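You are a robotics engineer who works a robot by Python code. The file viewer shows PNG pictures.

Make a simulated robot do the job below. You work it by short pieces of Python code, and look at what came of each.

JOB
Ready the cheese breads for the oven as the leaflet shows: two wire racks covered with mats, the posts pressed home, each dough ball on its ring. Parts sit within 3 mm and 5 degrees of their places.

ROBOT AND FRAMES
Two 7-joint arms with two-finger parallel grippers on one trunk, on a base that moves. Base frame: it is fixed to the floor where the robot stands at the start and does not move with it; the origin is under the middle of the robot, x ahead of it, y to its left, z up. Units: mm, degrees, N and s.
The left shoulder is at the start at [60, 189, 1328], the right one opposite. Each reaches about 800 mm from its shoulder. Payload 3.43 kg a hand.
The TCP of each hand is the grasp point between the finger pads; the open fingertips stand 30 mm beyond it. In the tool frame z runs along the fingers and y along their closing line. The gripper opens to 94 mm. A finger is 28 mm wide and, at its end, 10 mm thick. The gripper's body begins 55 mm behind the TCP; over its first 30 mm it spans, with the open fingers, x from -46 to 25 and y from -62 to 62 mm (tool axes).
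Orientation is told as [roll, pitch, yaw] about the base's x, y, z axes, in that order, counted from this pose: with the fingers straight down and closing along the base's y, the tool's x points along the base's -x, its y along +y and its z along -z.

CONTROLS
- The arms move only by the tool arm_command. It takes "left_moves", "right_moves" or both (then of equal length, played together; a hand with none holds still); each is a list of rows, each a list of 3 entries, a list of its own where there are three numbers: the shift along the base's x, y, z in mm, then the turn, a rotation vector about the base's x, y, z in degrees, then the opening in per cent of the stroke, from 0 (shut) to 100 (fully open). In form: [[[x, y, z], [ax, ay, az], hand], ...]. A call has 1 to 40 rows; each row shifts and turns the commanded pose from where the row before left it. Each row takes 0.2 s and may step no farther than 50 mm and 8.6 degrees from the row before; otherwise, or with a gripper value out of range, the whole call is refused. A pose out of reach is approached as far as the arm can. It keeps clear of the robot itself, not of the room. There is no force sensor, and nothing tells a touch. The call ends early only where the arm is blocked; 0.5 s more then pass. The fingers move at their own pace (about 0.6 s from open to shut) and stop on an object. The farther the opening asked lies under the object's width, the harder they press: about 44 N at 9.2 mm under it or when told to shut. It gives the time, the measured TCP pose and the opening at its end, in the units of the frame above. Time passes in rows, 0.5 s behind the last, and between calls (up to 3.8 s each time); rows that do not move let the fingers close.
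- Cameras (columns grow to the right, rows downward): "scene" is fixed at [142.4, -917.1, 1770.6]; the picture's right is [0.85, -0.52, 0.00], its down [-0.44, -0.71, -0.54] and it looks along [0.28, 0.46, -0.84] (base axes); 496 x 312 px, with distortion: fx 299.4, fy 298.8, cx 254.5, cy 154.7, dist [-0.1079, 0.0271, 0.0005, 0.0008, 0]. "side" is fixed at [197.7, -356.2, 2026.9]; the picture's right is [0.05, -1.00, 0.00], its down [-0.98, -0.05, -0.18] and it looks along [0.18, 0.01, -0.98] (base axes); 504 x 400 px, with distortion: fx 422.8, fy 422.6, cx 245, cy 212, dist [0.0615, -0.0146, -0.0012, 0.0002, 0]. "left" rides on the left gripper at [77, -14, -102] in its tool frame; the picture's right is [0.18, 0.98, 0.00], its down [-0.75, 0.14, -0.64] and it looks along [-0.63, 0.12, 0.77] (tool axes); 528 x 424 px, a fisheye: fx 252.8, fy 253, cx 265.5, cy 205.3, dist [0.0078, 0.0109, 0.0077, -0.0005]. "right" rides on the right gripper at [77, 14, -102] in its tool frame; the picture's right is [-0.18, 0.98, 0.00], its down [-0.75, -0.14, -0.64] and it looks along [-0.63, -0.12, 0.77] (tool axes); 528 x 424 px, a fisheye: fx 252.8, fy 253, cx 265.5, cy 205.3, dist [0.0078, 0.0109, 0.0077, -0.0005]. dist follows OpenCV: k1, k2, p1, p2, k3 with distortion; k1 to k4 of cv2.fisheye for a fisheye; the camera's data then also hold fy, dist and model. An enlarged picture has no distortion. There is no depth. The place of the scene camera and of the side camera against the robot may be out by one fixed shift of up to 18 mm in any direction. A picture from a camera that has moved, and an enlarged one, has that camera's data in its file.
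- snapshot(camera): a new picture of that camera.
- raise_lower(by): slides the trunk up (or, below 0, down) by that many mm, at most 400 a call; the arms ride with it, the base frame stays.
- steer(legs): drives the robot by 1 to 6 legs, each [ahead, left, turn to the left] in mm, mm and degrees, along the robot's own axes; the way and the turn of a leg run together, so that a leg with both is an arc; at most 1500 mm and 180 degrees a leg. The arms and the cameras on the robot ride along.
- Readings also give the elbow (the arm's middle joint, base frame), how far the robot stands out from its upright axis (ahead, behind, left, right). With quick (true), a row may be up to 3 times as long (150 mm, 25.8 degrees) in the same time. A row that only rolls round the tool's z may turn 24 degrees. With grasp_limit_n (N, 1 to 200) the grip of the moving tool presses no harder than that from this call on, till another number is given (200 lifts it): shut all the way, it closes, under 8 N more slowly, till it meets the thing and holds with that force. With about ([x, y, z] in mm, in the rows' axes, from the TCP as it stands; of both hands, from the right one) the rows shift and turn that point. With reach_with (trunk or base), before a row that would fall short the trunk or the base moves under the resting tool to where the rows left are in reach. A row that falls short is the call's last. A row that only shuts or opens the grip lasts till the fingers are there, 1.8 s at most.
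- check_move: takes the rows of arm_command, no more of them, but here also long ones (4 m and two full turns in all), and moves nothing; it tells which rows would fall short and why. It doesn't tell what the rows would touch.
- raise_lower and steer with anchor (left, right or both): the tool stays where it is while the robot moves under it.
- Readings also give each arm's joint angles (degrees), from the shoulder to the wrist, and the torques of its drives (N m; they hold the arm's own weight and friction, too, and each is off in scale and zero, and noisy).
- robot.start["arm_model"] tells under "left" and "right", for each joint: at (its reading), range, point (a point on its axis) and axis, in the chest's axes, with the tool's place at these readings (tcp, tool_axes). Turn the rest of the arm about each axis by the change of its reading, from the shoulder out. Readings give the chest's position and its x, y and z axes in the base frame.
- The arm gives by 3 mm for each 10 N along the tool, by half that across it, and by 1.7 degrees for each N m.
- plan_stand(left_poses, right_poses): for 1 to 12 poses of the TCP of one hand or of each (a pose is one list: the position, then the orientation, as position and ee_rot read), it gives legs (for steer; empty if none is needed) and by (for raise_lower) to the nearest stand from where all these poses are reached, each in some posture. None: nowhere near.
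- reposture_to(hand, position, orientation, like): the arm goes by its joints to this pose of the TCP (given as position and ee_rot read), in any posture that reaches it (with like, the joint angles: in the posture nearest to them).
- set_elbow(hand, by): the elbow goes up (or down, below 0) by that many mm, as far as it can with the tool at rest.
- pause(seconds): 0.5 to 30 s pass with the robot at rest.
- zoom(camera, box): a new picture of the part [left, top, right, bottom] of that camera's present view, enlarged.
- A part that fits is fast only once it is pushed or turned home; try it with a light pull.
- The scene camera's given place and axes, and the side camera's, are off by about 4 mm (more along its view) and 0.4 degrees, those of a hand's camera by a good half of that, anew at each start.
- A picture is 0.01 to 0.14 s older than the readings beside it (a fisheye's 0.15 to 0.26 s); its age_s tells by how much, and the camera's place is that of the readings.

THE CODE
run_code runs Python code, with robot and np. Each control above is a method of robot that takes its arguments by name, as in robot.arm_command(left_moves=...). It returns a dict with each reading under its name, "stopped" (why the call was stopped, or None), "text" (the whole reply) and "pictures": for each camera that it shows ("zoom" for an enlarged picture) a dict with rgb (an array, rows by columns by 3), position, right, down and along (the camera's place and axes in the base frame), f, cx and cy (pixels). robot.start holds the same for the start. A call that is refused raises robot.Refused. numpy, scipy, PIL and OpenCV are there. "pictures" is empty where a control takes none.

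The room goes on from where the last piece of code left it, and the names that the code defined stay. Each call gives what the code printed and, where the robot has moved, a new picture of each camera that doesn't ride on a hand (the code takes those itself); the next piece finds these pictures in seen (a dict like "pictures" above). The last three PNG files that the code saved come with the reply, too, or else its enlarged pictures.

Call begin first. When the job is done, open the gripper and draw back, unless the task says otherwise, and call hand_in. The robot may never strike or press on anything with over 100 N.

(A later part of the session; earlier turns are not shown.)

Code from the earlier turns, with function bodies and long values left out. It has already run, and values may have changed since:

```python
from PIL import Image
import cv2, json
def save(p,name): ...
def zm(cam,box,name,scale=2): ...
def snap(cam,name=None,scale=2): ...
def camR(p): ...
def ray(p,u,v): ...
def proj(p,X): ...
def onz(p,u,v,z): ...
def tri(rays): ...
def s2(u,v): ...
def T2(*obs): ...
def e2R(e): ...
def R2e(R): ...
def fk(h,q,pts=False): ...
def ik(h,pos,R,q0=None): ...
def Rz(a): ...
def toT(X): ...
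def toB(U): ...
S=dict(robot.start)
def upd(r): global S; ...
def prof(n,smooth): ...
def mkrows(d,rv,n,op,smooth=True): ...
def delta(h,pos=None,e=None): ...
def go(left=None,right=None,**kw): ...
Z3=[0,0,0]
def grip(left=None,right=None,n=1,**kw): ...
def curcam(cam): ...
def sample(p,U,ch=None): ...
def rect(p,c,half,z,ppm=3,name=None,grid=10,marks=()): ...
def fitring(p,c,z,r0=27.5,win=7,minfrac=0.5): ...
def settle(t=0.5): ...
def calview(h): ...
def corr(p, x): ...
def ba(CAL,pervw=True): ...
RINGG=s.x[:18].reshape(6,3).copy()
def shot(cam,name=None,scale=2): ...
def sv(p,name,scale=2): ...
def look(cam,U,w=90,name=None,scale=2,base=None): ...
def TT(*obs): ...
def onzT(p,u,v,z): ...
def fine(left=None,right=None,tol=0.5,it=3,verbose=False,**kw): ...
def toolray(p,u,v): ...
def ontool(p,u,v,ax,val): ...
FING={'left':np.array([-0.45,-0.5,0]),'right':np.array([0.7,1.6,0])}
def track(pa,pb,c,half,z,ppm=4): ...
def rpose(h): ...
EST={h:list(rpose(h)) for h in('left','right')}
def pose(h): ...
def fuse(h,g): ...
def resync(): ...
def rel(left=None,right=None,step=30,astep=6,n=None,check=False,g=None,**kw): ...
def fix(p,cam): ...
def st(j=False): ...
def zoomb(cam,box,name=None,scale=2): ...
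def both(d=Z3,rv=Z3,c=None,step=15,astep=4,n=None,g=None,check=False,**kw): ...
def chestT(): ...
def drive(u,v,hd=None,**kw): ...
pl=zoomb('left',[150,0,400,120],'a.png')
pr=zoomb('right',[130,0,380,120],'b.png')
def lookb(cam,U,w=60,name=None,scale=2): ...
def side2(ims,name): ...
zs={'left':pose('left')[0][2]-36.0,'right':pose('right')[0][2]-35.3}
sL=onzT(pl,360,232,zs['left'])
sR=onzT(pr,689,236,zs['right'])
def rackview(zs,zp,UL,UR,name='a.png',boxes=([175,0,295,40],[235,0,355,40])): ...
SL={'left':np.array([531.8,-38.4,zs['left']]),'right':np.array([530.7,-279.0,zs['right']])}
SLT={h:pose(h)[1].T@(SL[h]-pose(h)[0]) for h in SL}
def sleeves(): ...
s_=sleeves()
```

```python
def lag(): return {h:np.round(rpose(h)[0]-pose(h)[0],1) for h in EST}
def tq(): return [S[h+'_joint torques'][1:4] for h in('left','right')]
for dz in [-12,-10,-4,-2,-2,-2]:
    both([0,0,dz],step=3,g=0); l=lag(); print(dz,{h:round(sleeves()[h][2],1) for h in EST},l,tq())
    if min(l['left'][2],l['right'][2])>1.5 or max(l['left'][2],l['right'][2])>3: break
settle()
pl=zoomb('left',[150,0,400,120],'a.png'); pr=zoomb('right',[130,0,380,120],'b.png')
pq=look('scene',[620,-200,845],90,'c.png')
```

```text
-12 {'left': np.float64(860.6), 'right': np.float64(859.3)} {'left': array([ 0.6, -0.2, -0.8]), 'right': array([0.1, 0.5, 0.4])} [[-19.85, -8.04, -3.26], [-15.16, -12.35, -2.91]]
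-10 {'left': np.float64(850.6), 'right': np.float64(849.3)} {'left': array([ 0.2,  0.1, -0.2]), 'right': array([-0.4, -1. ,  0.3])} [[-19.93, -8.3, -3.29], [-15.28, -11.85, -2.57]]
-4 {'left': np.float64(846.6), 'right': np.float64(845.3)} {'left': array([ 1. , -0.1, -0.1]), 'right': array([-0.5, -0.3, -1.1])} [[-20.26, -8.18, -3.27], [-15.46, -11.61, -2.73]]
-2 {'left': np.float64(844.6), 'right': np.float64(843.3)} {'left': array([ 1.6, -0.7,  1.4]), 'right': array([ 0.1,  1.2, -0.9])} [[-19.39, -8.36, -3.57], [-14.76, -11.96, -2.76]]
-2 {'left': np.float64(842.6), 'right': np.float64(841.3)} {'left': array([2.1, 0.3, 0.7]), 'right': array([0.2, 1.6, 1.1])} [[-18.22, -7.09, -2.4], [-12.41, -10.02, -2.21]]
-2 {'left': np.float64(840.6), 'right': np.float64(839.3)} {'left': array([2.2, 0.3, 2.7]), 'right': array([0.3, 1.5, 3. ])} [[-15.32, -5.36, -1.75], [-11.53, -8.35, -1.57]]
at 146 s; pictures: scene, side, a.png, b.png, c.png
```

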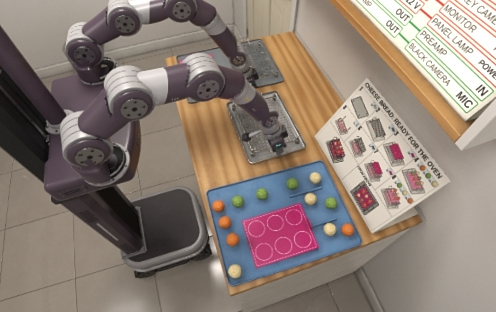

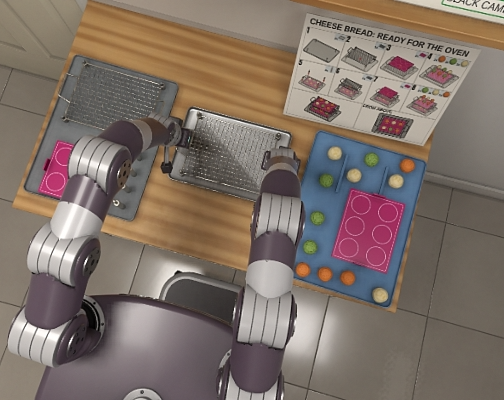

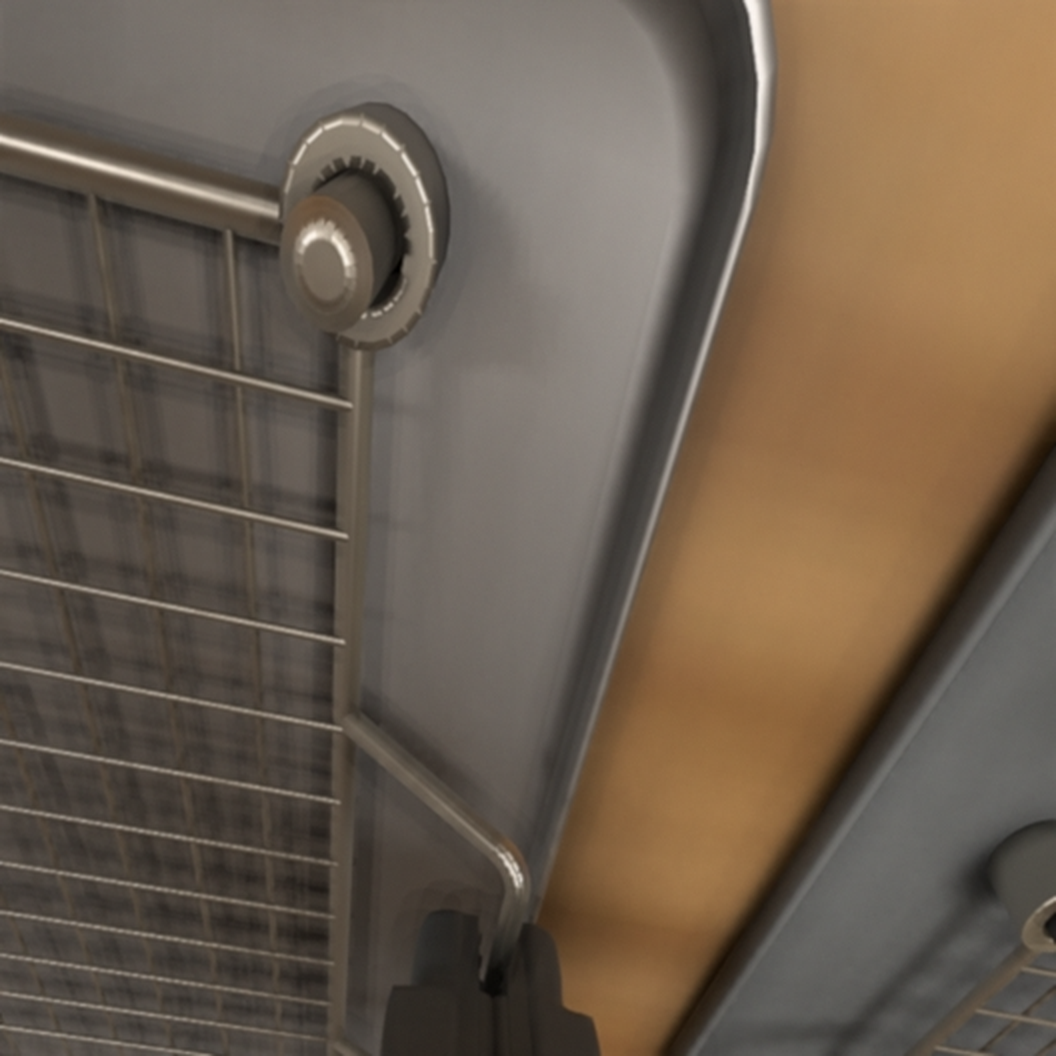

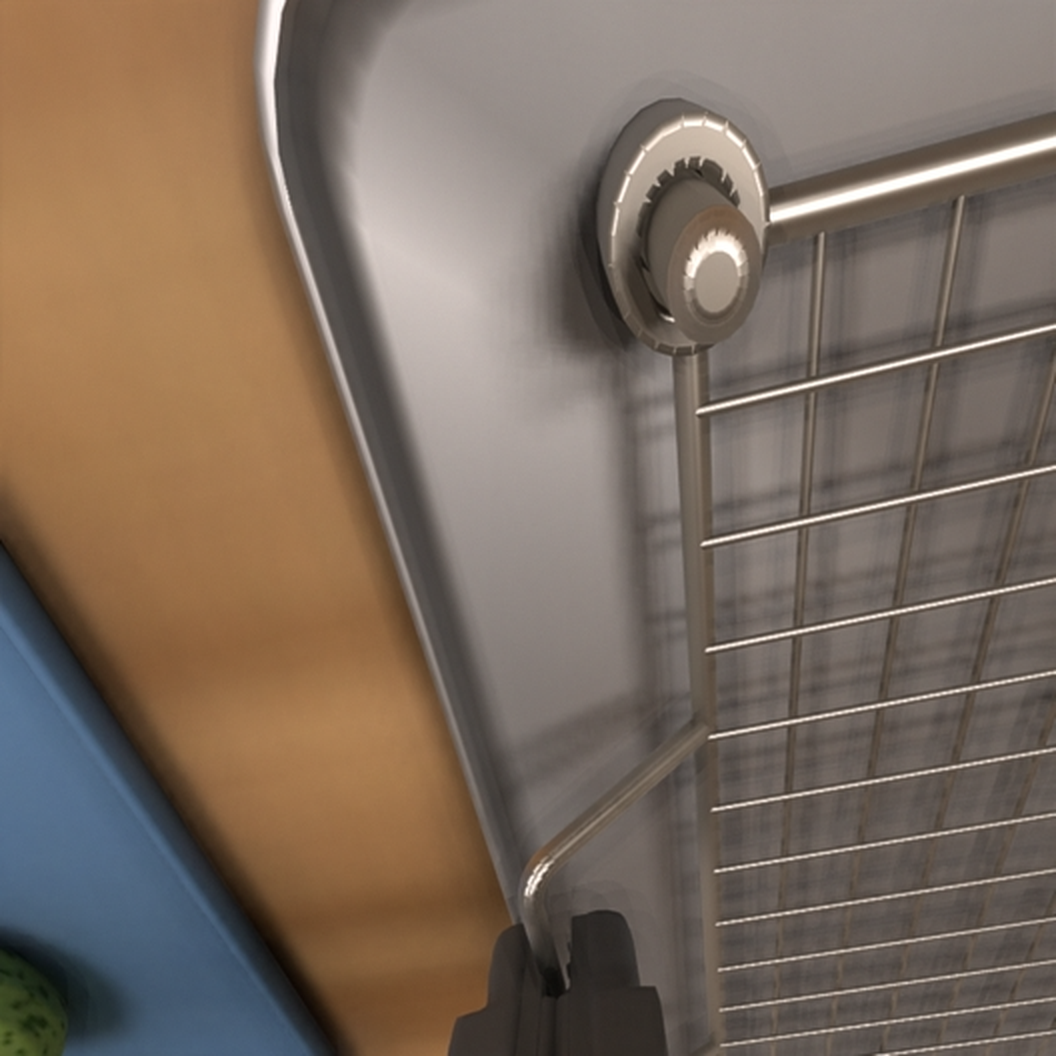

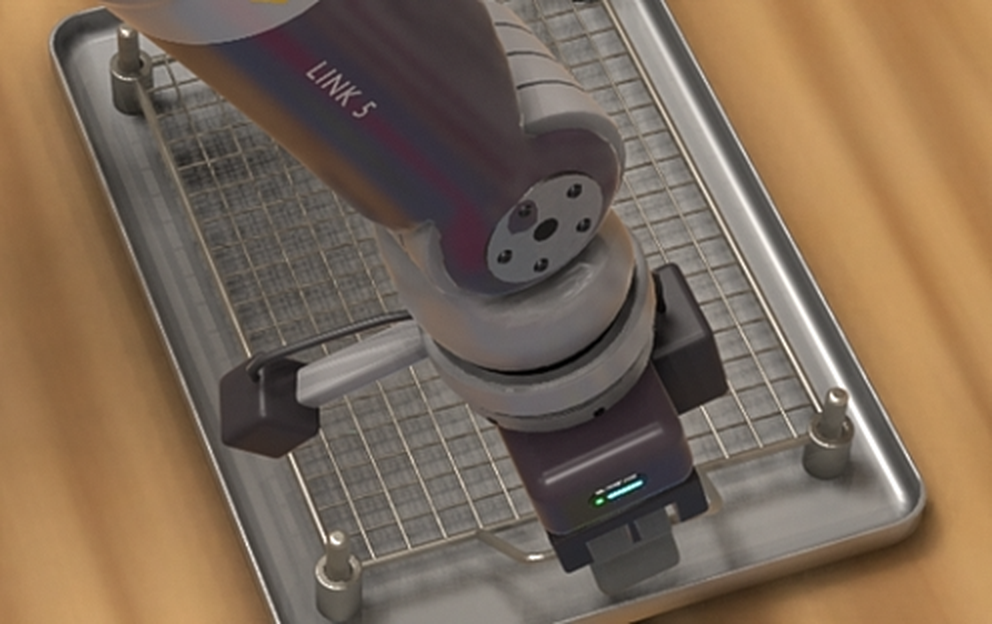

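```python
both([0,0,2.5],g=0); grip(left=28,right=28,n=3)
both([0,0,45],step=12); settle(); st()
both([0,0,45],step=15); settle(); st()
pl1=zoomb('left',[130,10,350,230],'a.png'); pr1=zoomb('right',[180,10,400,230],'b.png')
```

```text
left est [616.39 -11.2  923.36] [  0.24 -15.06  -0.28] read [616.09 -11.94 922.7 ] [  0.3 -15.   -0.2] open 26.0 
right est [ 617.05 -308.06  922.3 ] [ -0.28 -14.98   0.18] read [ 616.75 -307.4   922.4 ] [ -0.2 -14.9   0.1] open 26.0 
t 150.2 chest [  41.31 -168.76 1220.2 ]
left est [616.07 -11.3  968.88] [  0.22 -15.08  -0.24] read [616.08 -11.43 969.1 ] [  0.3 -15.   -0.2] open 26.0 
right est [ 616.11 -307.85  967.05] [ -0.24 -14.94   0.14] read [ 615.48 -307.68  966.6 ] [ -0.2 -14.9   0.1] open 26.0 
t 151.7 chest [  41.8  -169.16 1219.8 ]
at 152 s; pictures: scene, side, a.png, b.png
```

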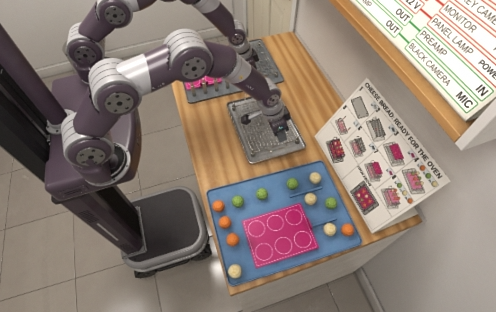

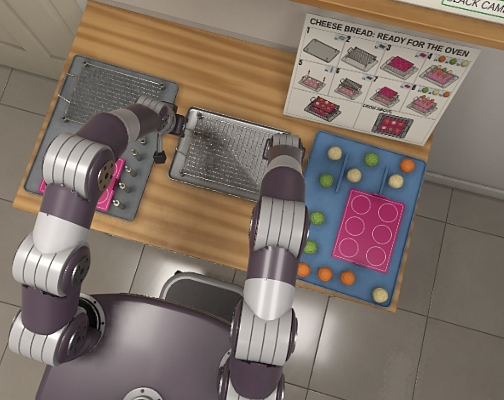

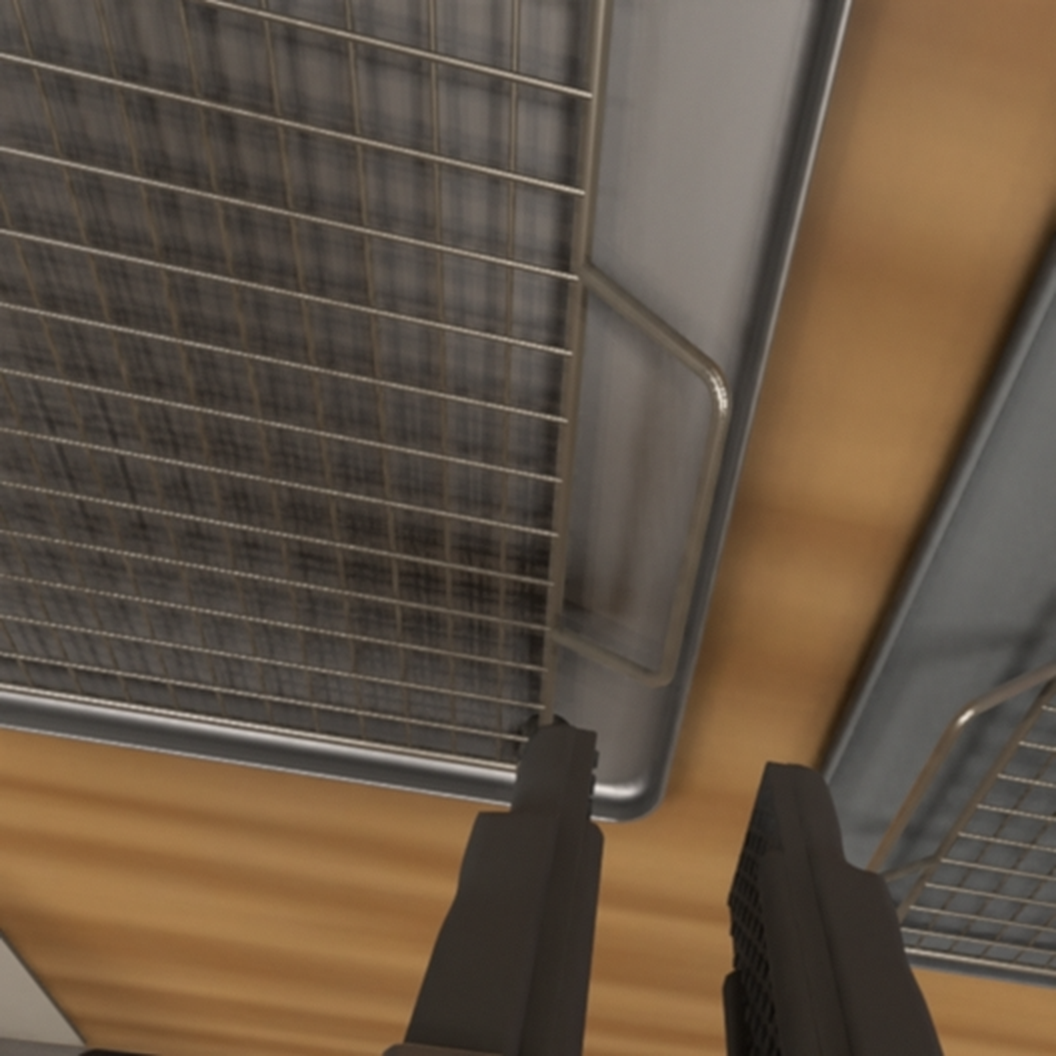

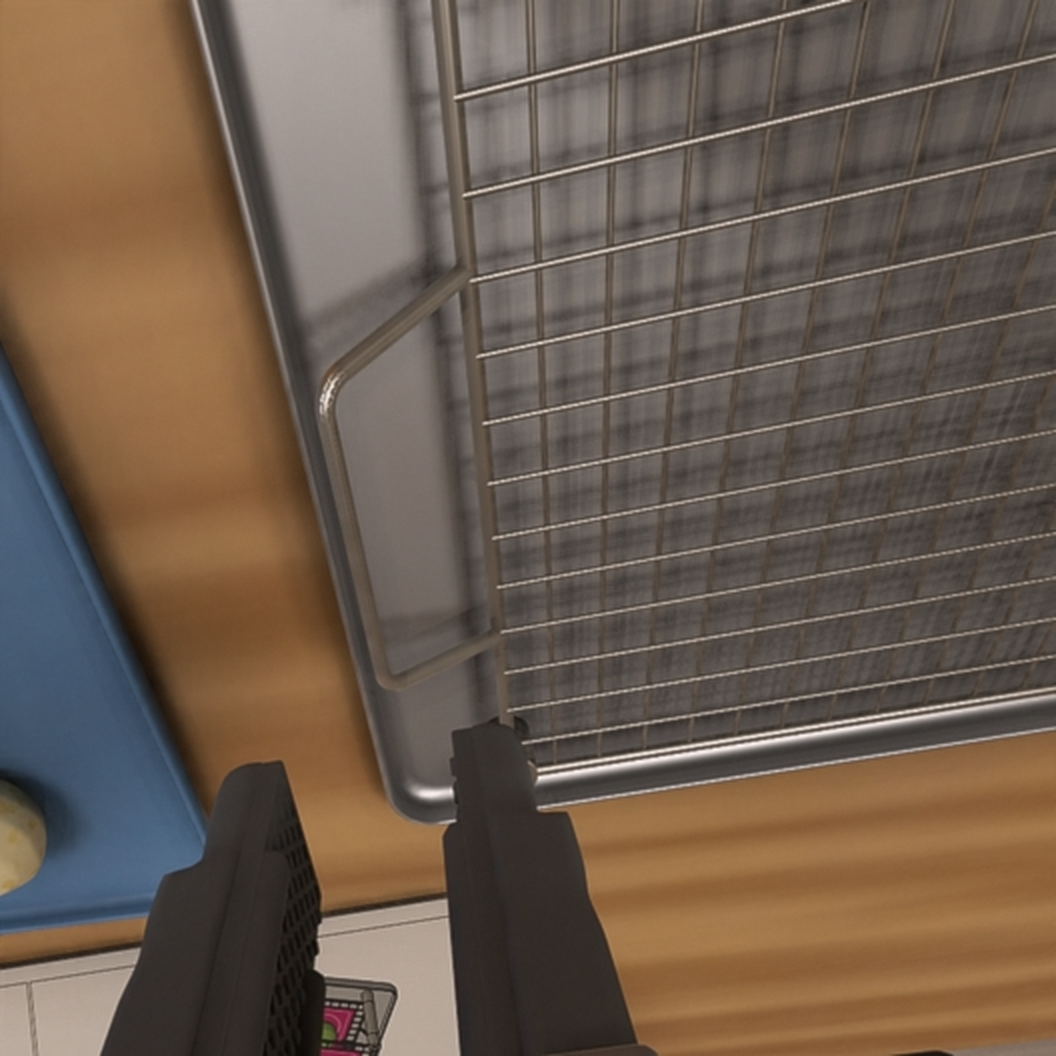

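```python
both([-100,0,30]); 
drive(20,235); st()
go(left=([455,385,985],[0,0,0]),right=([455,175,985],[0,0,0])); settle(); st()
pl1=look('left',[452,338,845],110,'a.png'); pr1=look('right',[448,125,850],130,'b.png')
p=shot('right'); print([ (fitring(p,c,834) or [None])[0] for c in RINGG])
p=shot('left'); print([ (fitring(p,c,834) or [None])[0] for c in RINGG]); print(RINGG)
```

```text
left est [495.77 390.92 999.32] [  0.28 -15.02  -0.18] read [496.1  391.15 999.6 ] [  0.3 -15.   -0.2] open 26.0 
right est [495.8   93.69 997.64] [ -0.21 -14.91   0.21] read [495.92  93.96 997.9 ] [ -0.2 -14.9   0.2] open 26.0 
t 156.8 chest [  20.16  231.55 1219.7 ]
left est [454.44 384.42 984.35] [-0.15 -0.05 -0.15] read [454.03 384.07 983.6 ] [-0.3 -0.1 -0.3] open 26.0 
right est [454.66 174.68 984.5 ] [-0.15  0.   -0.  ] read [454.64 174.34 984.1 ] [-0.2  0.  -0. ] open 26.0 
t 158.7 chest [  20.35  232.11 1219.7 ]
[array([489.49, 299.17, 834.  ]), array([488.4 , 235.07, 834.  ]), array([487.32, 170.93, 834.  ]), array([411.39, 300.47, 834.  ]), array([410.34, 236.38, 834.  ]), array([409.32, 172.24, 834.  ])]
[array([489.93, 298.58, 834.  ]), array([489.  , 234.39, 834.  ]), array([488.08, 170.15, 834.  ]), array([411.38, 299.7 , 834.  ]), array([410.56, 235.44, 834.  ]), array([409.7 , 171.21, 834.  ])]
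[[489.86 297.98 833.85]
 [488.72 233.95 833.9 ]
 [487.56 169.85 834.08]
 [411.75 299.39 833.99]
 [410.64 235.4  833.96]
 [409.53 171.28 834.02]]
at 159 s; pictures: scene, side, a.png, b.png
```

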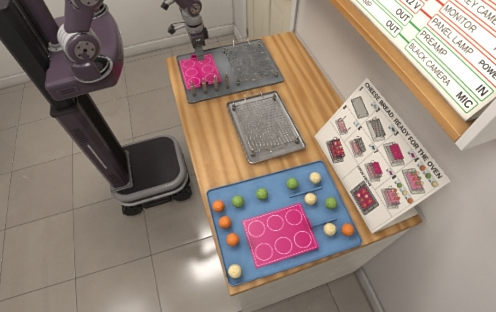

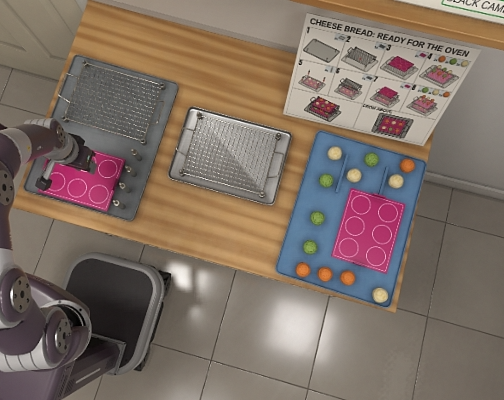

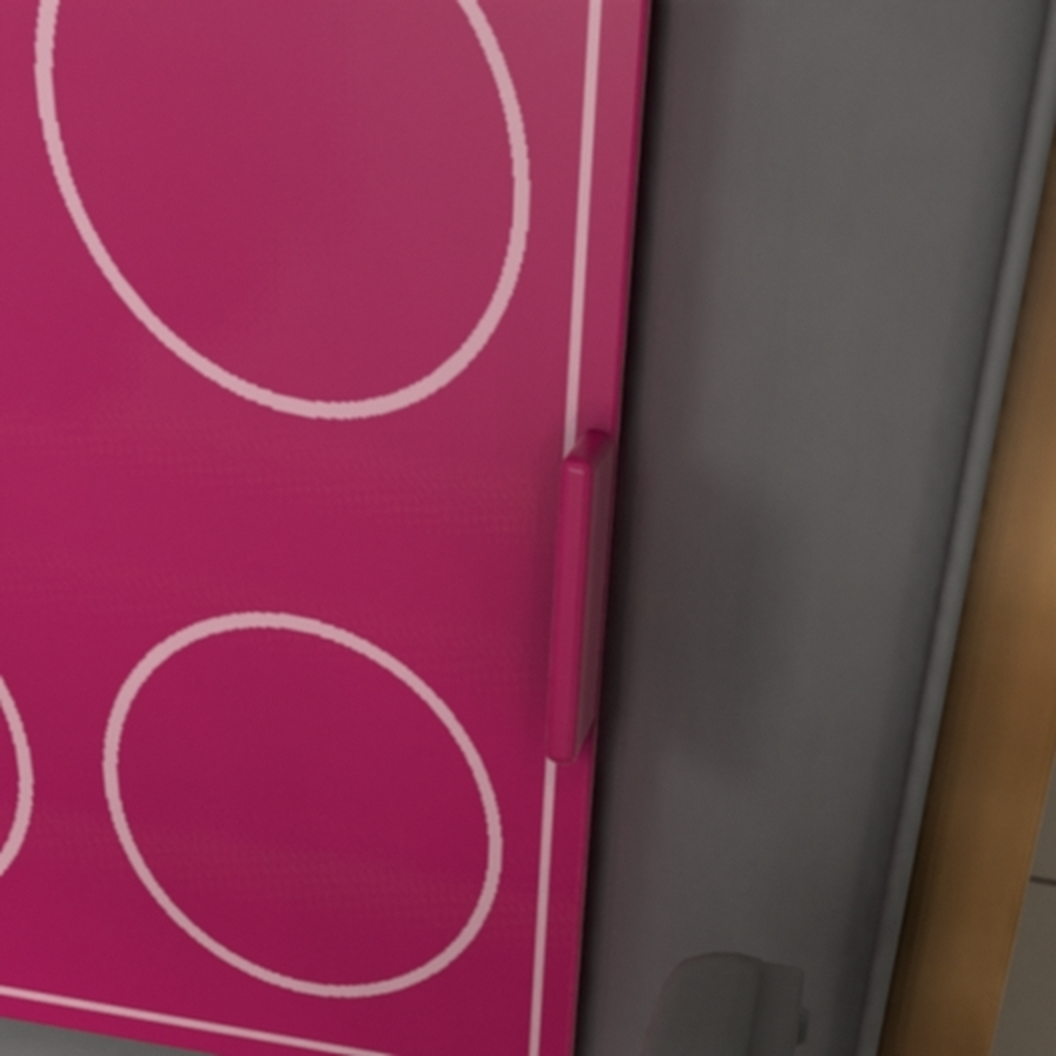

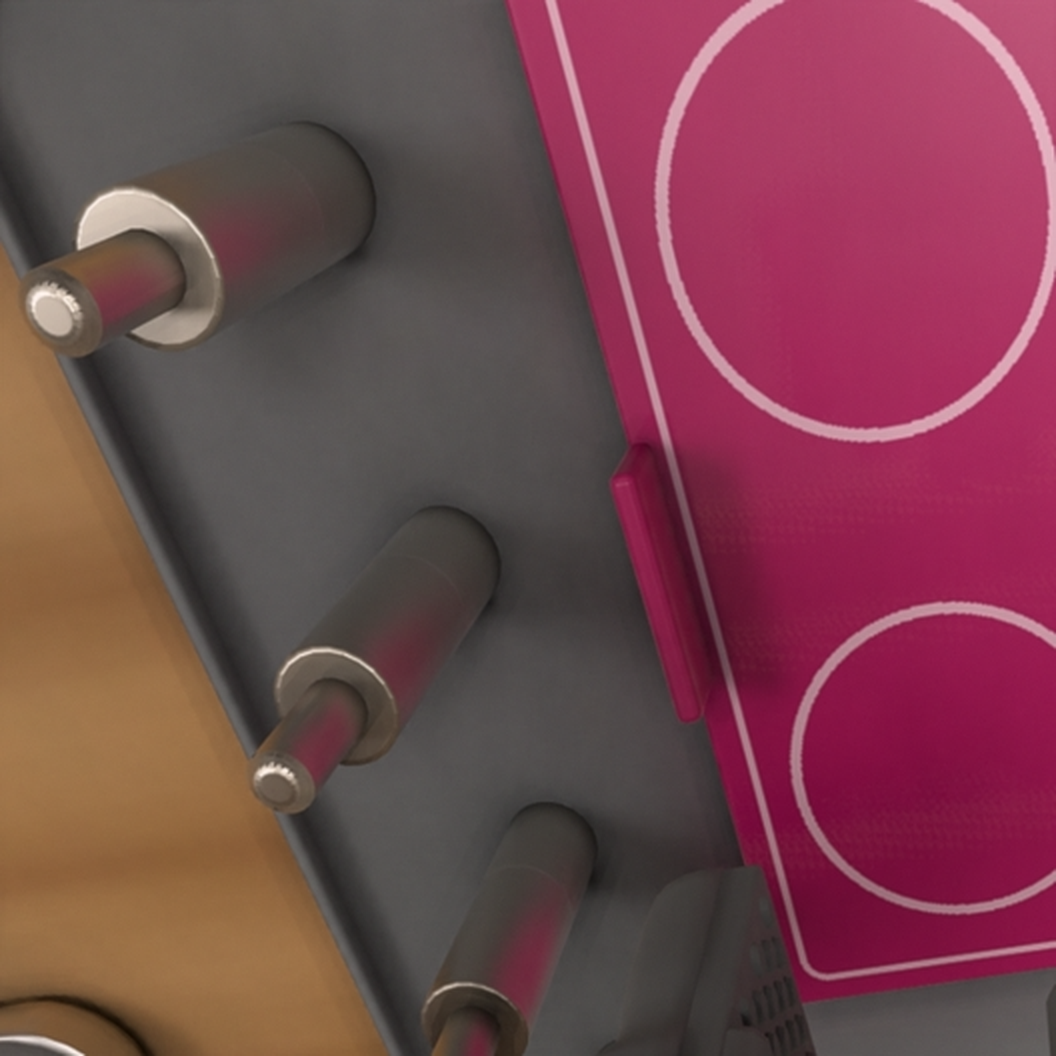

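```python
go(left=([470,290,985],[0,0,0]),right=([455,50,985],[0,0,0])); settle(); st()
pl2=look('left',[452,338,845],110,'a.png'); pr2=look('right',[455,110,860],170,'b.png')
pf=zoomb('left',[170,130,370,290],'c.png')
```

```text
left est [470.77 289.92 985.55] [-0.1  0.  -0.1] read [471.59 289.64 986.1 ] [-0.2  0.  -0.2] open 26.0 
right est [454.88  50.93 985.15] [ 0.05 -0.05  0.05] read [454.47  51.28 985.3 ] [ 0.1 -0.1  0.1] open 26.0 
t 160.8 chest [  20.32  231.28 1219.7 ]
at 161 s; pictures: scene, side, a.png, b.png, c.png
```

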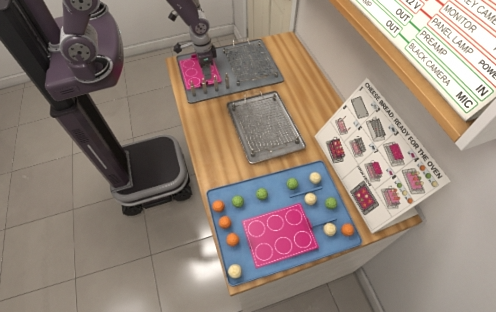

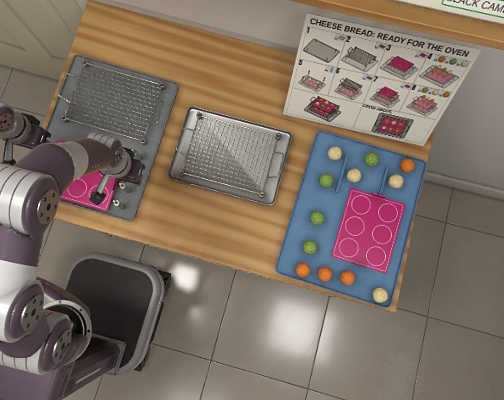

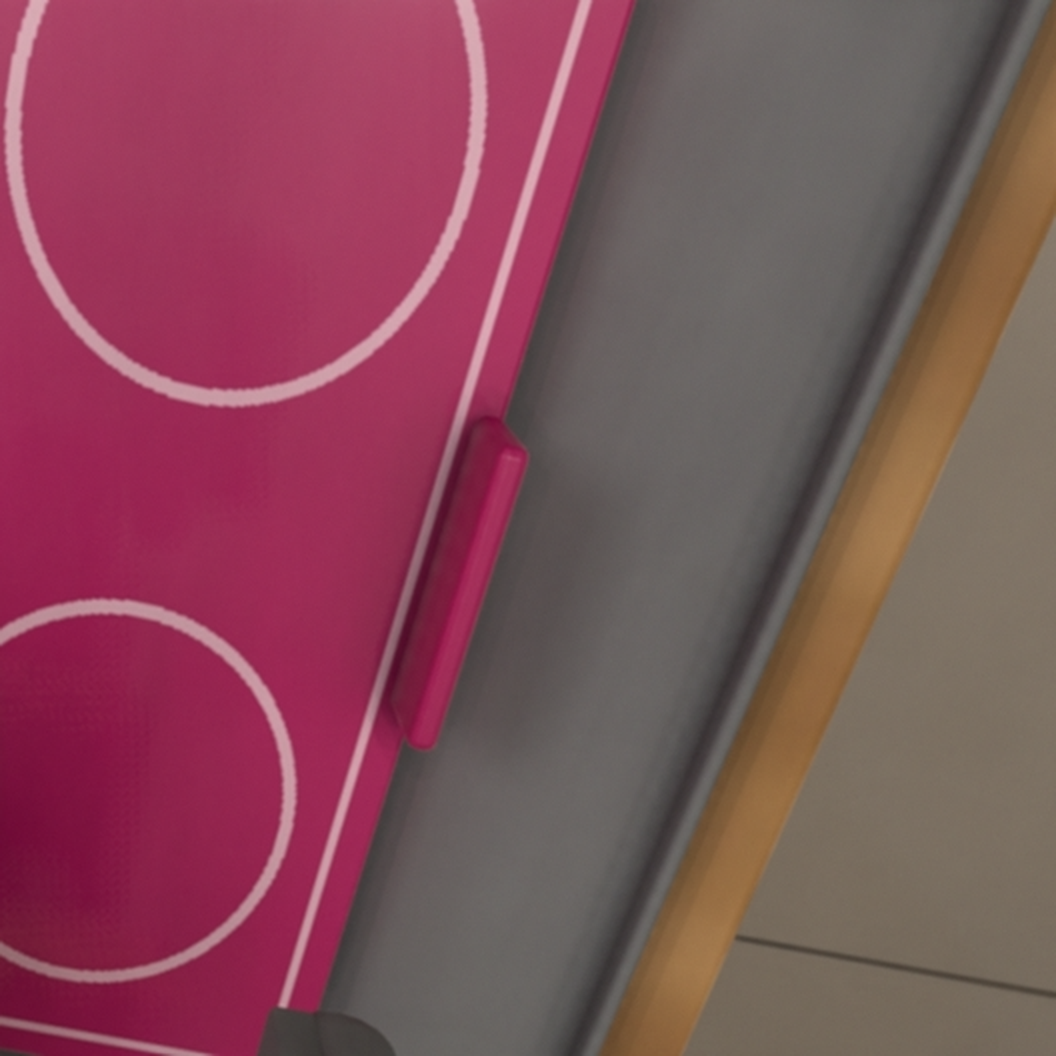

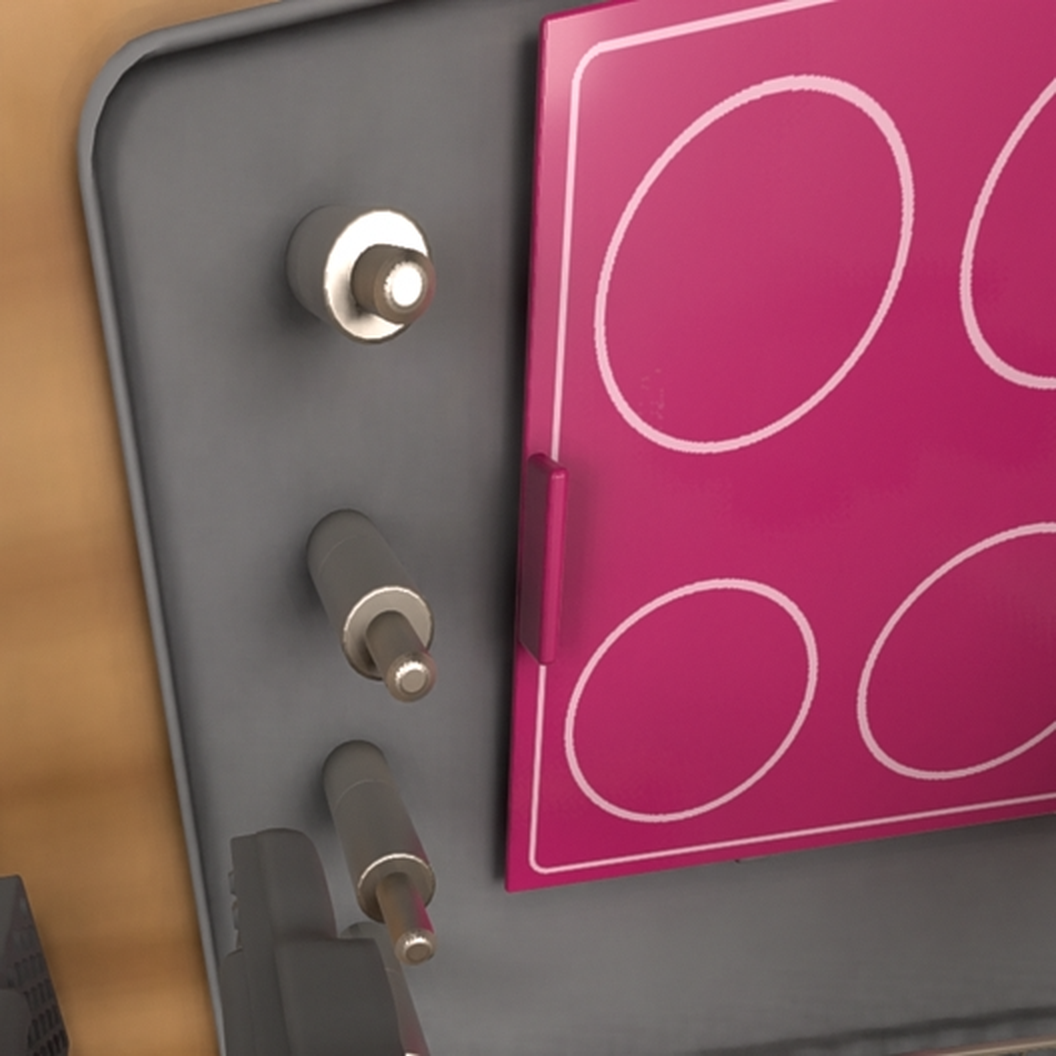

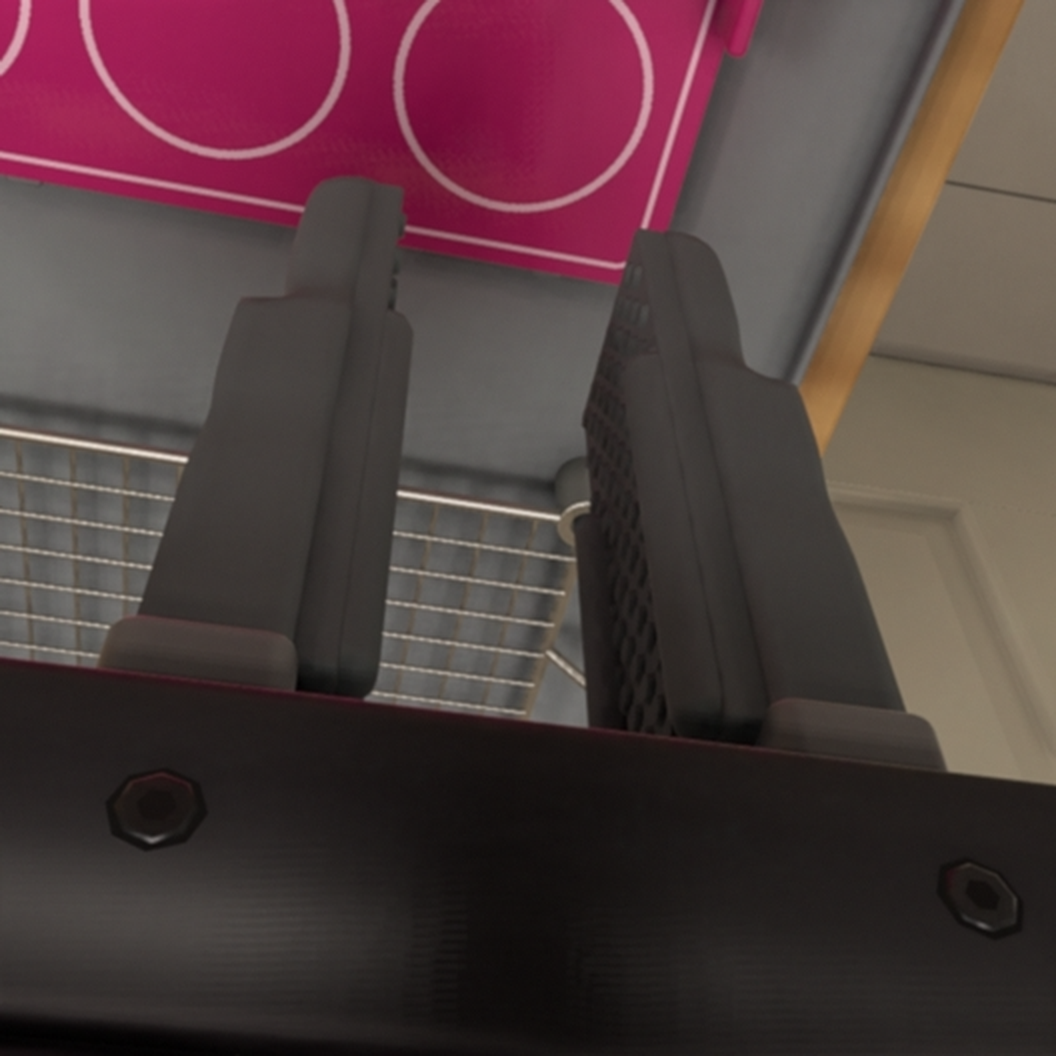

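```python
print('tabL',TT((pl1,579,464),(pl2,514,453)),TT((pl1,562,757),(pl2,422,745)))
print('tabR',TT((pr1,624,480),(pr2,558,471)),TT((pr1,690,716),(pr2,546,659)))
print('post1',TT((pr1,52,314),(pr2,405,284)),'sh',TT((pr1,150,268),(pr2,378,275)))
print('post2',TT((pr1,277,787),(pr2,412,679)),'sh',TT((pr1,337,706),(pr2,388,634)))
print('post3',onzT(pr2,415,949,908))
print('bases',onzT(pr1,375,195,823.5),onzT(pr1,310,122,823.5),onzT(pr2,288,262,823.5))
for uv in [(638,230),(712,250),(745,365),(797,385),(850,540),(905,710),(935,735),(655,357),(625,375),(680,730)]:
    print(uv,ontool(pf,*uv,0,13.5))
for uv in [(402,188),(318,187),(287,295),(242,298),(140,612),(412,330),(378,680)]:
    print(uv,ontool(pf,*uv,0,13.5))
```

```text
tabL (array([434.22, 336.66, 848.19]), array([0.52, 0.52])) (array([468.95, 336.42, 848.54]), array([0.7, 0.7]))
tabR (array([430.44, 135.25, 849.98]), array([0.93, 0.93])) (array([464.63, 134.54, 849.76]), array([0.89, 0.89]))
post1 (array([392.66,  98.5 , 907.01]), array([0.79, 0.79])) sh (array([392.73,  98.81, 882.94]), array([0.73, 0.73]))
post2 (array([442.97,  97.74, 906.53]), array([0.75, 0.75])) sh (array([442.93,  97.84, 882.79]), array([0.62, 0.62]))
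post3 [490.91  96.26 908.  ]
bases [395.63 106.47 823.5 ] [386.17 101.27 823.5 ] [391.17  91.45 823.5 ]
(638, 230) [13.5  14.37 31.91]
(712, 250) [13.5  23.19 30.04]
(745, 365) [13.5  23.26  5.59]
(797, 385) [13.5  28.4   3.35]
(850, 540) [ 13.5   28.51 -20.29]
(905, 710) [ 13.5   28.35 -39.38]
(935, 735) [ 13.5   30.11 -41.48]
(655, 357) [13.5  13.61  4.35]
(625, 375) [13.5  10.16  0.17]
(680, 730) [ 13.5   10.45 -43.97]
(402, 188) [ 13.5  -13.72  32.21]
(318, 187) [ 13.5  -23.02  28.84]
(287, 295) [ 13.5  -23.32   4.9 ]
(242, 298) [ 13.5  -27.37   3.06]
(140, 612) [ 13.5  -27.55 -39.33]
(412, 330) [ 13.5  -10.91   2.18]
(378, 680) [ 13.5  -10.8  -42.82]
at 161 s; pictures: none, as the robot has not moved
```

```python
grip(left=0,right=0,n=3); print(S['left_opening'],S['right_opening'])
grip(left=17,right=17,n=3)
eM=[0,0,-1.0]
tL=np.array([451.6,336.5,867.5]); tR=np.array([447.5,134.9,867.5])
gL=tL-e2R(eM)@FING['left']; gR=tR-e2R(eM)@FING['right']
go(left=(gL+[0,0,100],eM),right=(gR+[0,0,100],eM),step=20)
go(left=(gL+[0,0,78],eM),right=(gR+[0,0,78],eM),step=20); settle(); st()
def overlay(p,lines,name=None,scale=2,col=(0,255,0)):
    im=np.ascontiguousarray(np.array(Image.fromarray(p['rgb']).resize((int(p['rgb'].shape[1]*scale),int(p['rgb'].shape[0]*scale)),Image.LANCZOS)))
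    for L in lines:
        uv=(proj(p,toB(np.array(L,float)))+.5)*scale-.5
        cv2.polylines(im,[np.round(uv*16).astype(np.int32)],False,col,1,cv2.LINE_AA,4)
    if name: Image.fromarray(im).save(name)
    return im
def circ(c,r,n=36): return [np.array(c,float)+[r*np.cos(a),r*np.sin(a),0] for a in np.linspace(0,2*np.pi,n+1)]
def footprint(h,z,th=15.4):
    p,R=pose(h); o=S[h+'_opening']/2; out=[]
    for s in(1,-1):
        L=[p+R@(FING[h]+[x,s*y,31]) for x,y in[(14,o),(-14,o),(-14,o+th),(14,o+th),(14,o)]]
        out.append([[a[0],a[1],z] for a in L])
    return out
pl=look('left',[452,338,855],90); pr=look('right',[448,125,865],120)
side2([overlay(pl,footprint('left',849),scale=1.5),overlay(pr,footprint('right',849)+footprint('right',883),scale=1.5)],'a.png')
```

```text
0.2 0.0
left est [451.01 337.45 946.2 ] [-0.1   0.1  -1.05] read [450.85 337.89 946.9 ] [-0.2  0.2 -1.1] open 16.1 
right est [447.84 133.41 945.8 ] [-0.   0.1 -0.9] read [447.51 133.52 946.2 ] [ 0.   0.2 -0.8] open 15.6 
t 166.3 chest [  20.31  231.79 1219.7 ]
at 166 s; pictures: scene, side, a.png
```

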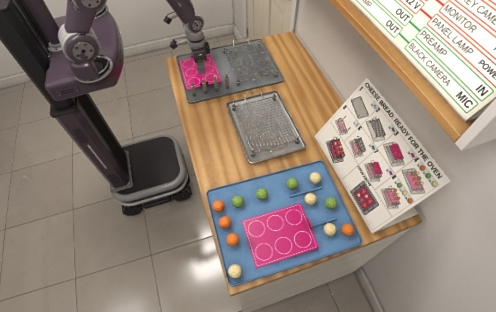

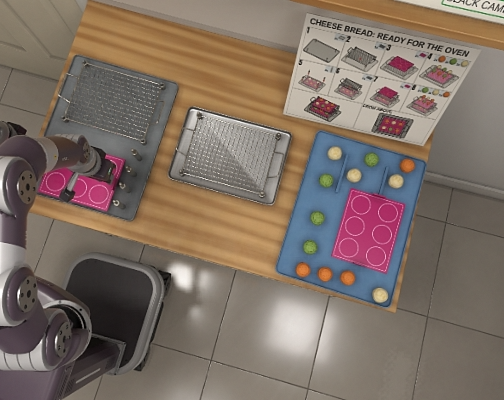

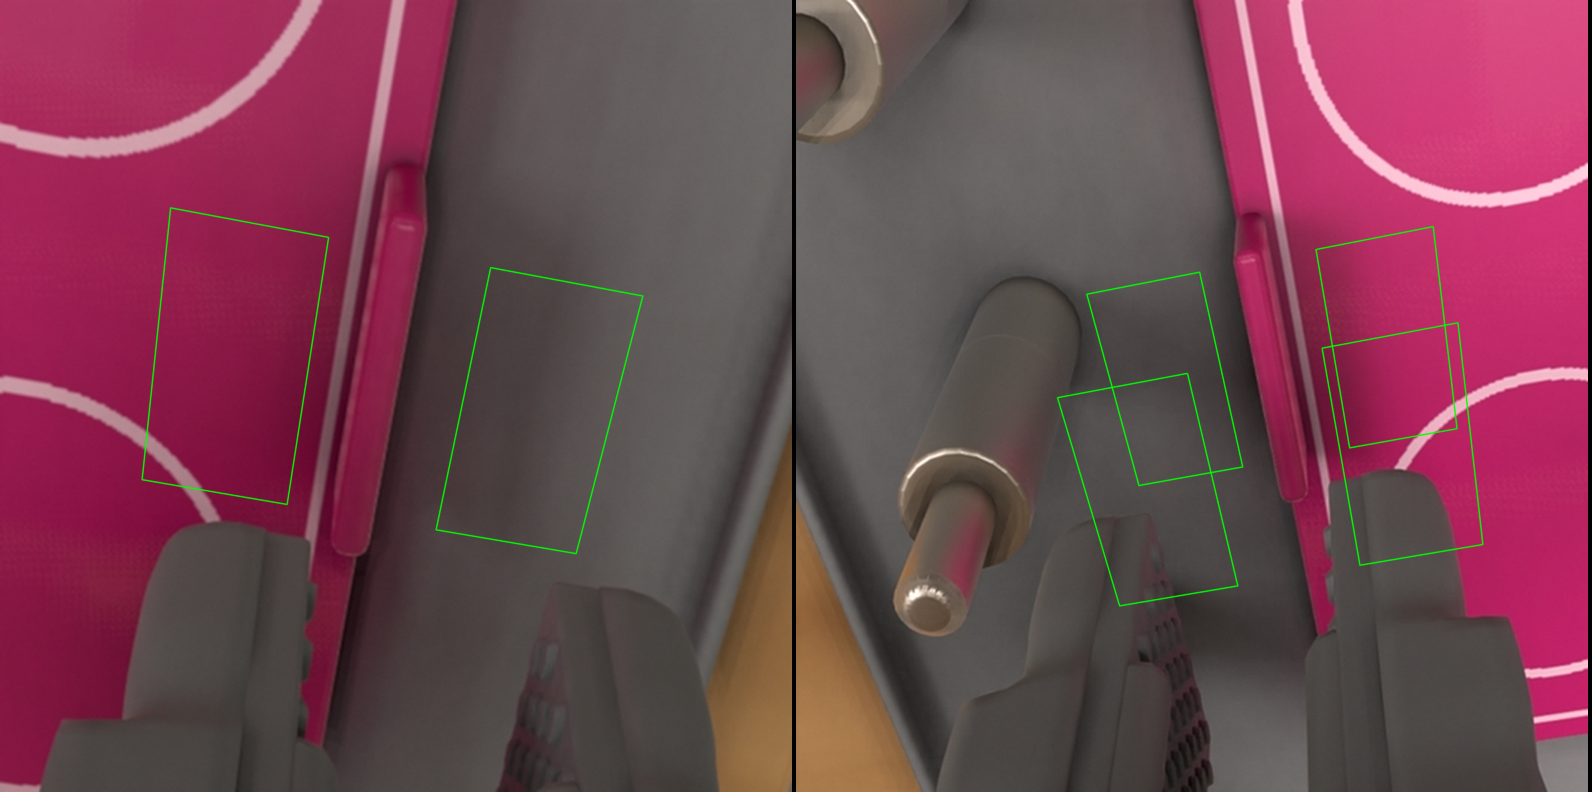

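```python
gL=gL+[0,-0.3,0]
go(left=(gL+[0,0,20],eM),right=(gR+[0,0,20],eM),step=12); 
go(left=(gL+[0,0,0.5],eM),right=(gR+[0,0,0.5],eM),step=6); settle(); st(); print(tq())
pl=look('left',[452,338,850],80); pr=look('right',[448,128,850],100)
side2([overlay(pl,[],scale=1.5),overlay(pr,[],scale=1.5)],'a.png')
```

```text
left est [450.57 336.74 868.5 ] [ 0.1  -0.15 -1.05] read [450.07 336.8  869.  ] [ 0.2 -0.3 -1.1] open 16.1 
right est [448.4  132.51 868.55] [-0.   -0.05 -1.05] read [448.73 132.16 869.2 ] [ 0.  -0.1 -1.1] open 15.6 
t 169.8 chest [  20.53  231.74 1219.7 ]
[[-16.81, -6.59, -1.77], [-12.24, -9.7, -1.52]]
at 170 s; pictures: scene, side, a.png
```

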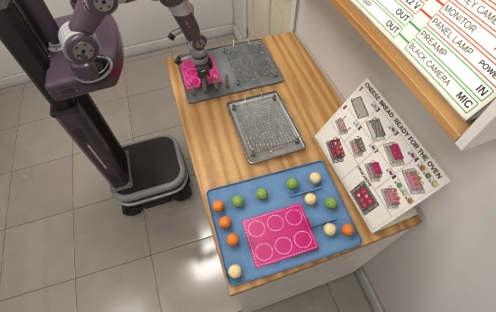

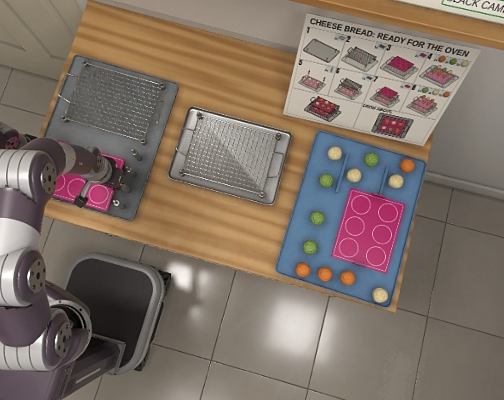

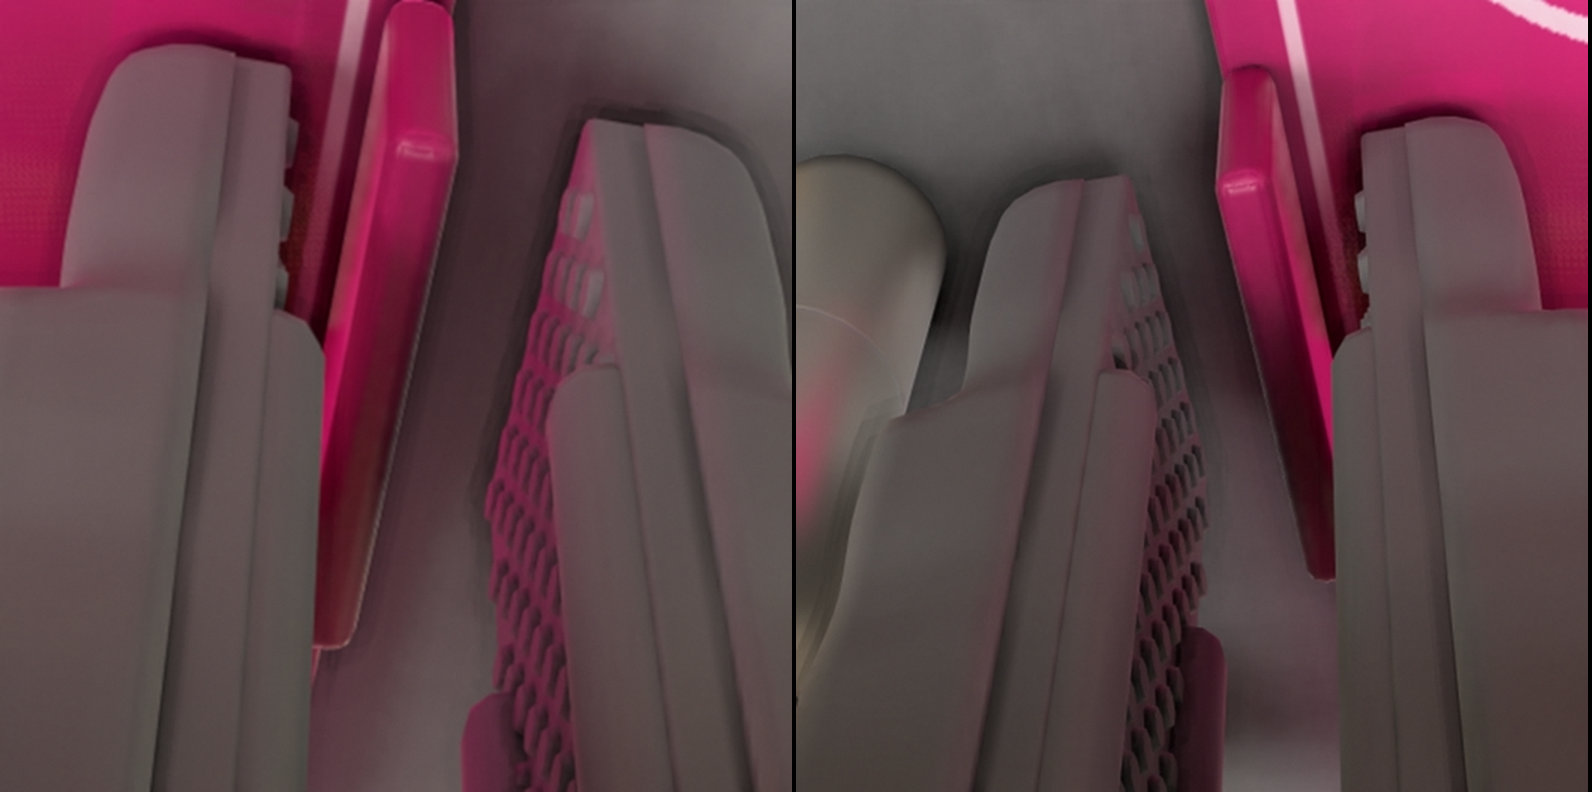

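```python
rel(left=([0.3,-0.4,-0.7],Z3),right=([-0.3,0.9,-0.7],Z3))
grip(left=0,right=0,n=4); st()
both([0,2,12],step=4); settle(); st()
pl=shot('left','a.png'); pr=shot('right','b.png')
def rings(p,R,z=None,**kw):
    out=[]
    for c in R:
        f=fitring(p,c,c[2] if z is None else z,**kw); out.append(None if f is None else np.r_[f[0],f[1],f[2],f[3]])
    return out
for p in(pl,pr):
    for f in rings(p,RINGG+[0,2,12]): print(f)
```

```text
left est [450.66 336.15 867.95] [ 0.15 -0.19 -1.06] read [449.56 336.79 868.8 ] [ 0.1 -0.3 -1. ] open 3.4 
right est [448.02 133.24 867.89] [-0.   -0.06 -1.06] read [448.61 134.08 867.7 ] [ 0.  0. -1.] open 3.2 
t 171.6 chest [  19.58  231.42 1220.8 ]
left est [450.9  338.15 879.71] [ 0.14 -0.22 -1.05] read [451.61 338.16 879.  ] [ 0.  -0.2 -1. ] open 3.4 
right est [447.81 135.54 879.52] [-0.   -0.05 -1.05] read [447.17 136.42 878.3 ] [ 0.  0. -1.] open 3.2 
t 173.2 chest [  19.48  231.4  1220.8 ]
[489.58 301.18 845.85  26.12  52.     0.03]
[488.15 237.55 845.9   26.06  72.     0.02]
[486.61 174.13 846.08  26.03  72.     0.04]
[411.73 302.84 845.99  26.09  72.     0.04]
[410.46 239.12 845.96  26.05  72.     0.03]
[409.16 175.52 846.02  26.04  62.     0.08]
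[491.09 301.61 845.85  26.56  72.     0.03]
[489.75 236.76 845.9   26.54  72.     0.02]
[488.33 171.91 846.08  26.54  53.     0.03]
[412.06 303.02 845.99  26.46  64.     0.06]
[410.8  238.32 845.96  26.46  72.     0.04]
[409.49 173.49 846.02  26.51  72.     0.09]
at 173 s; pictures: scene, side, a.png, b.png
```

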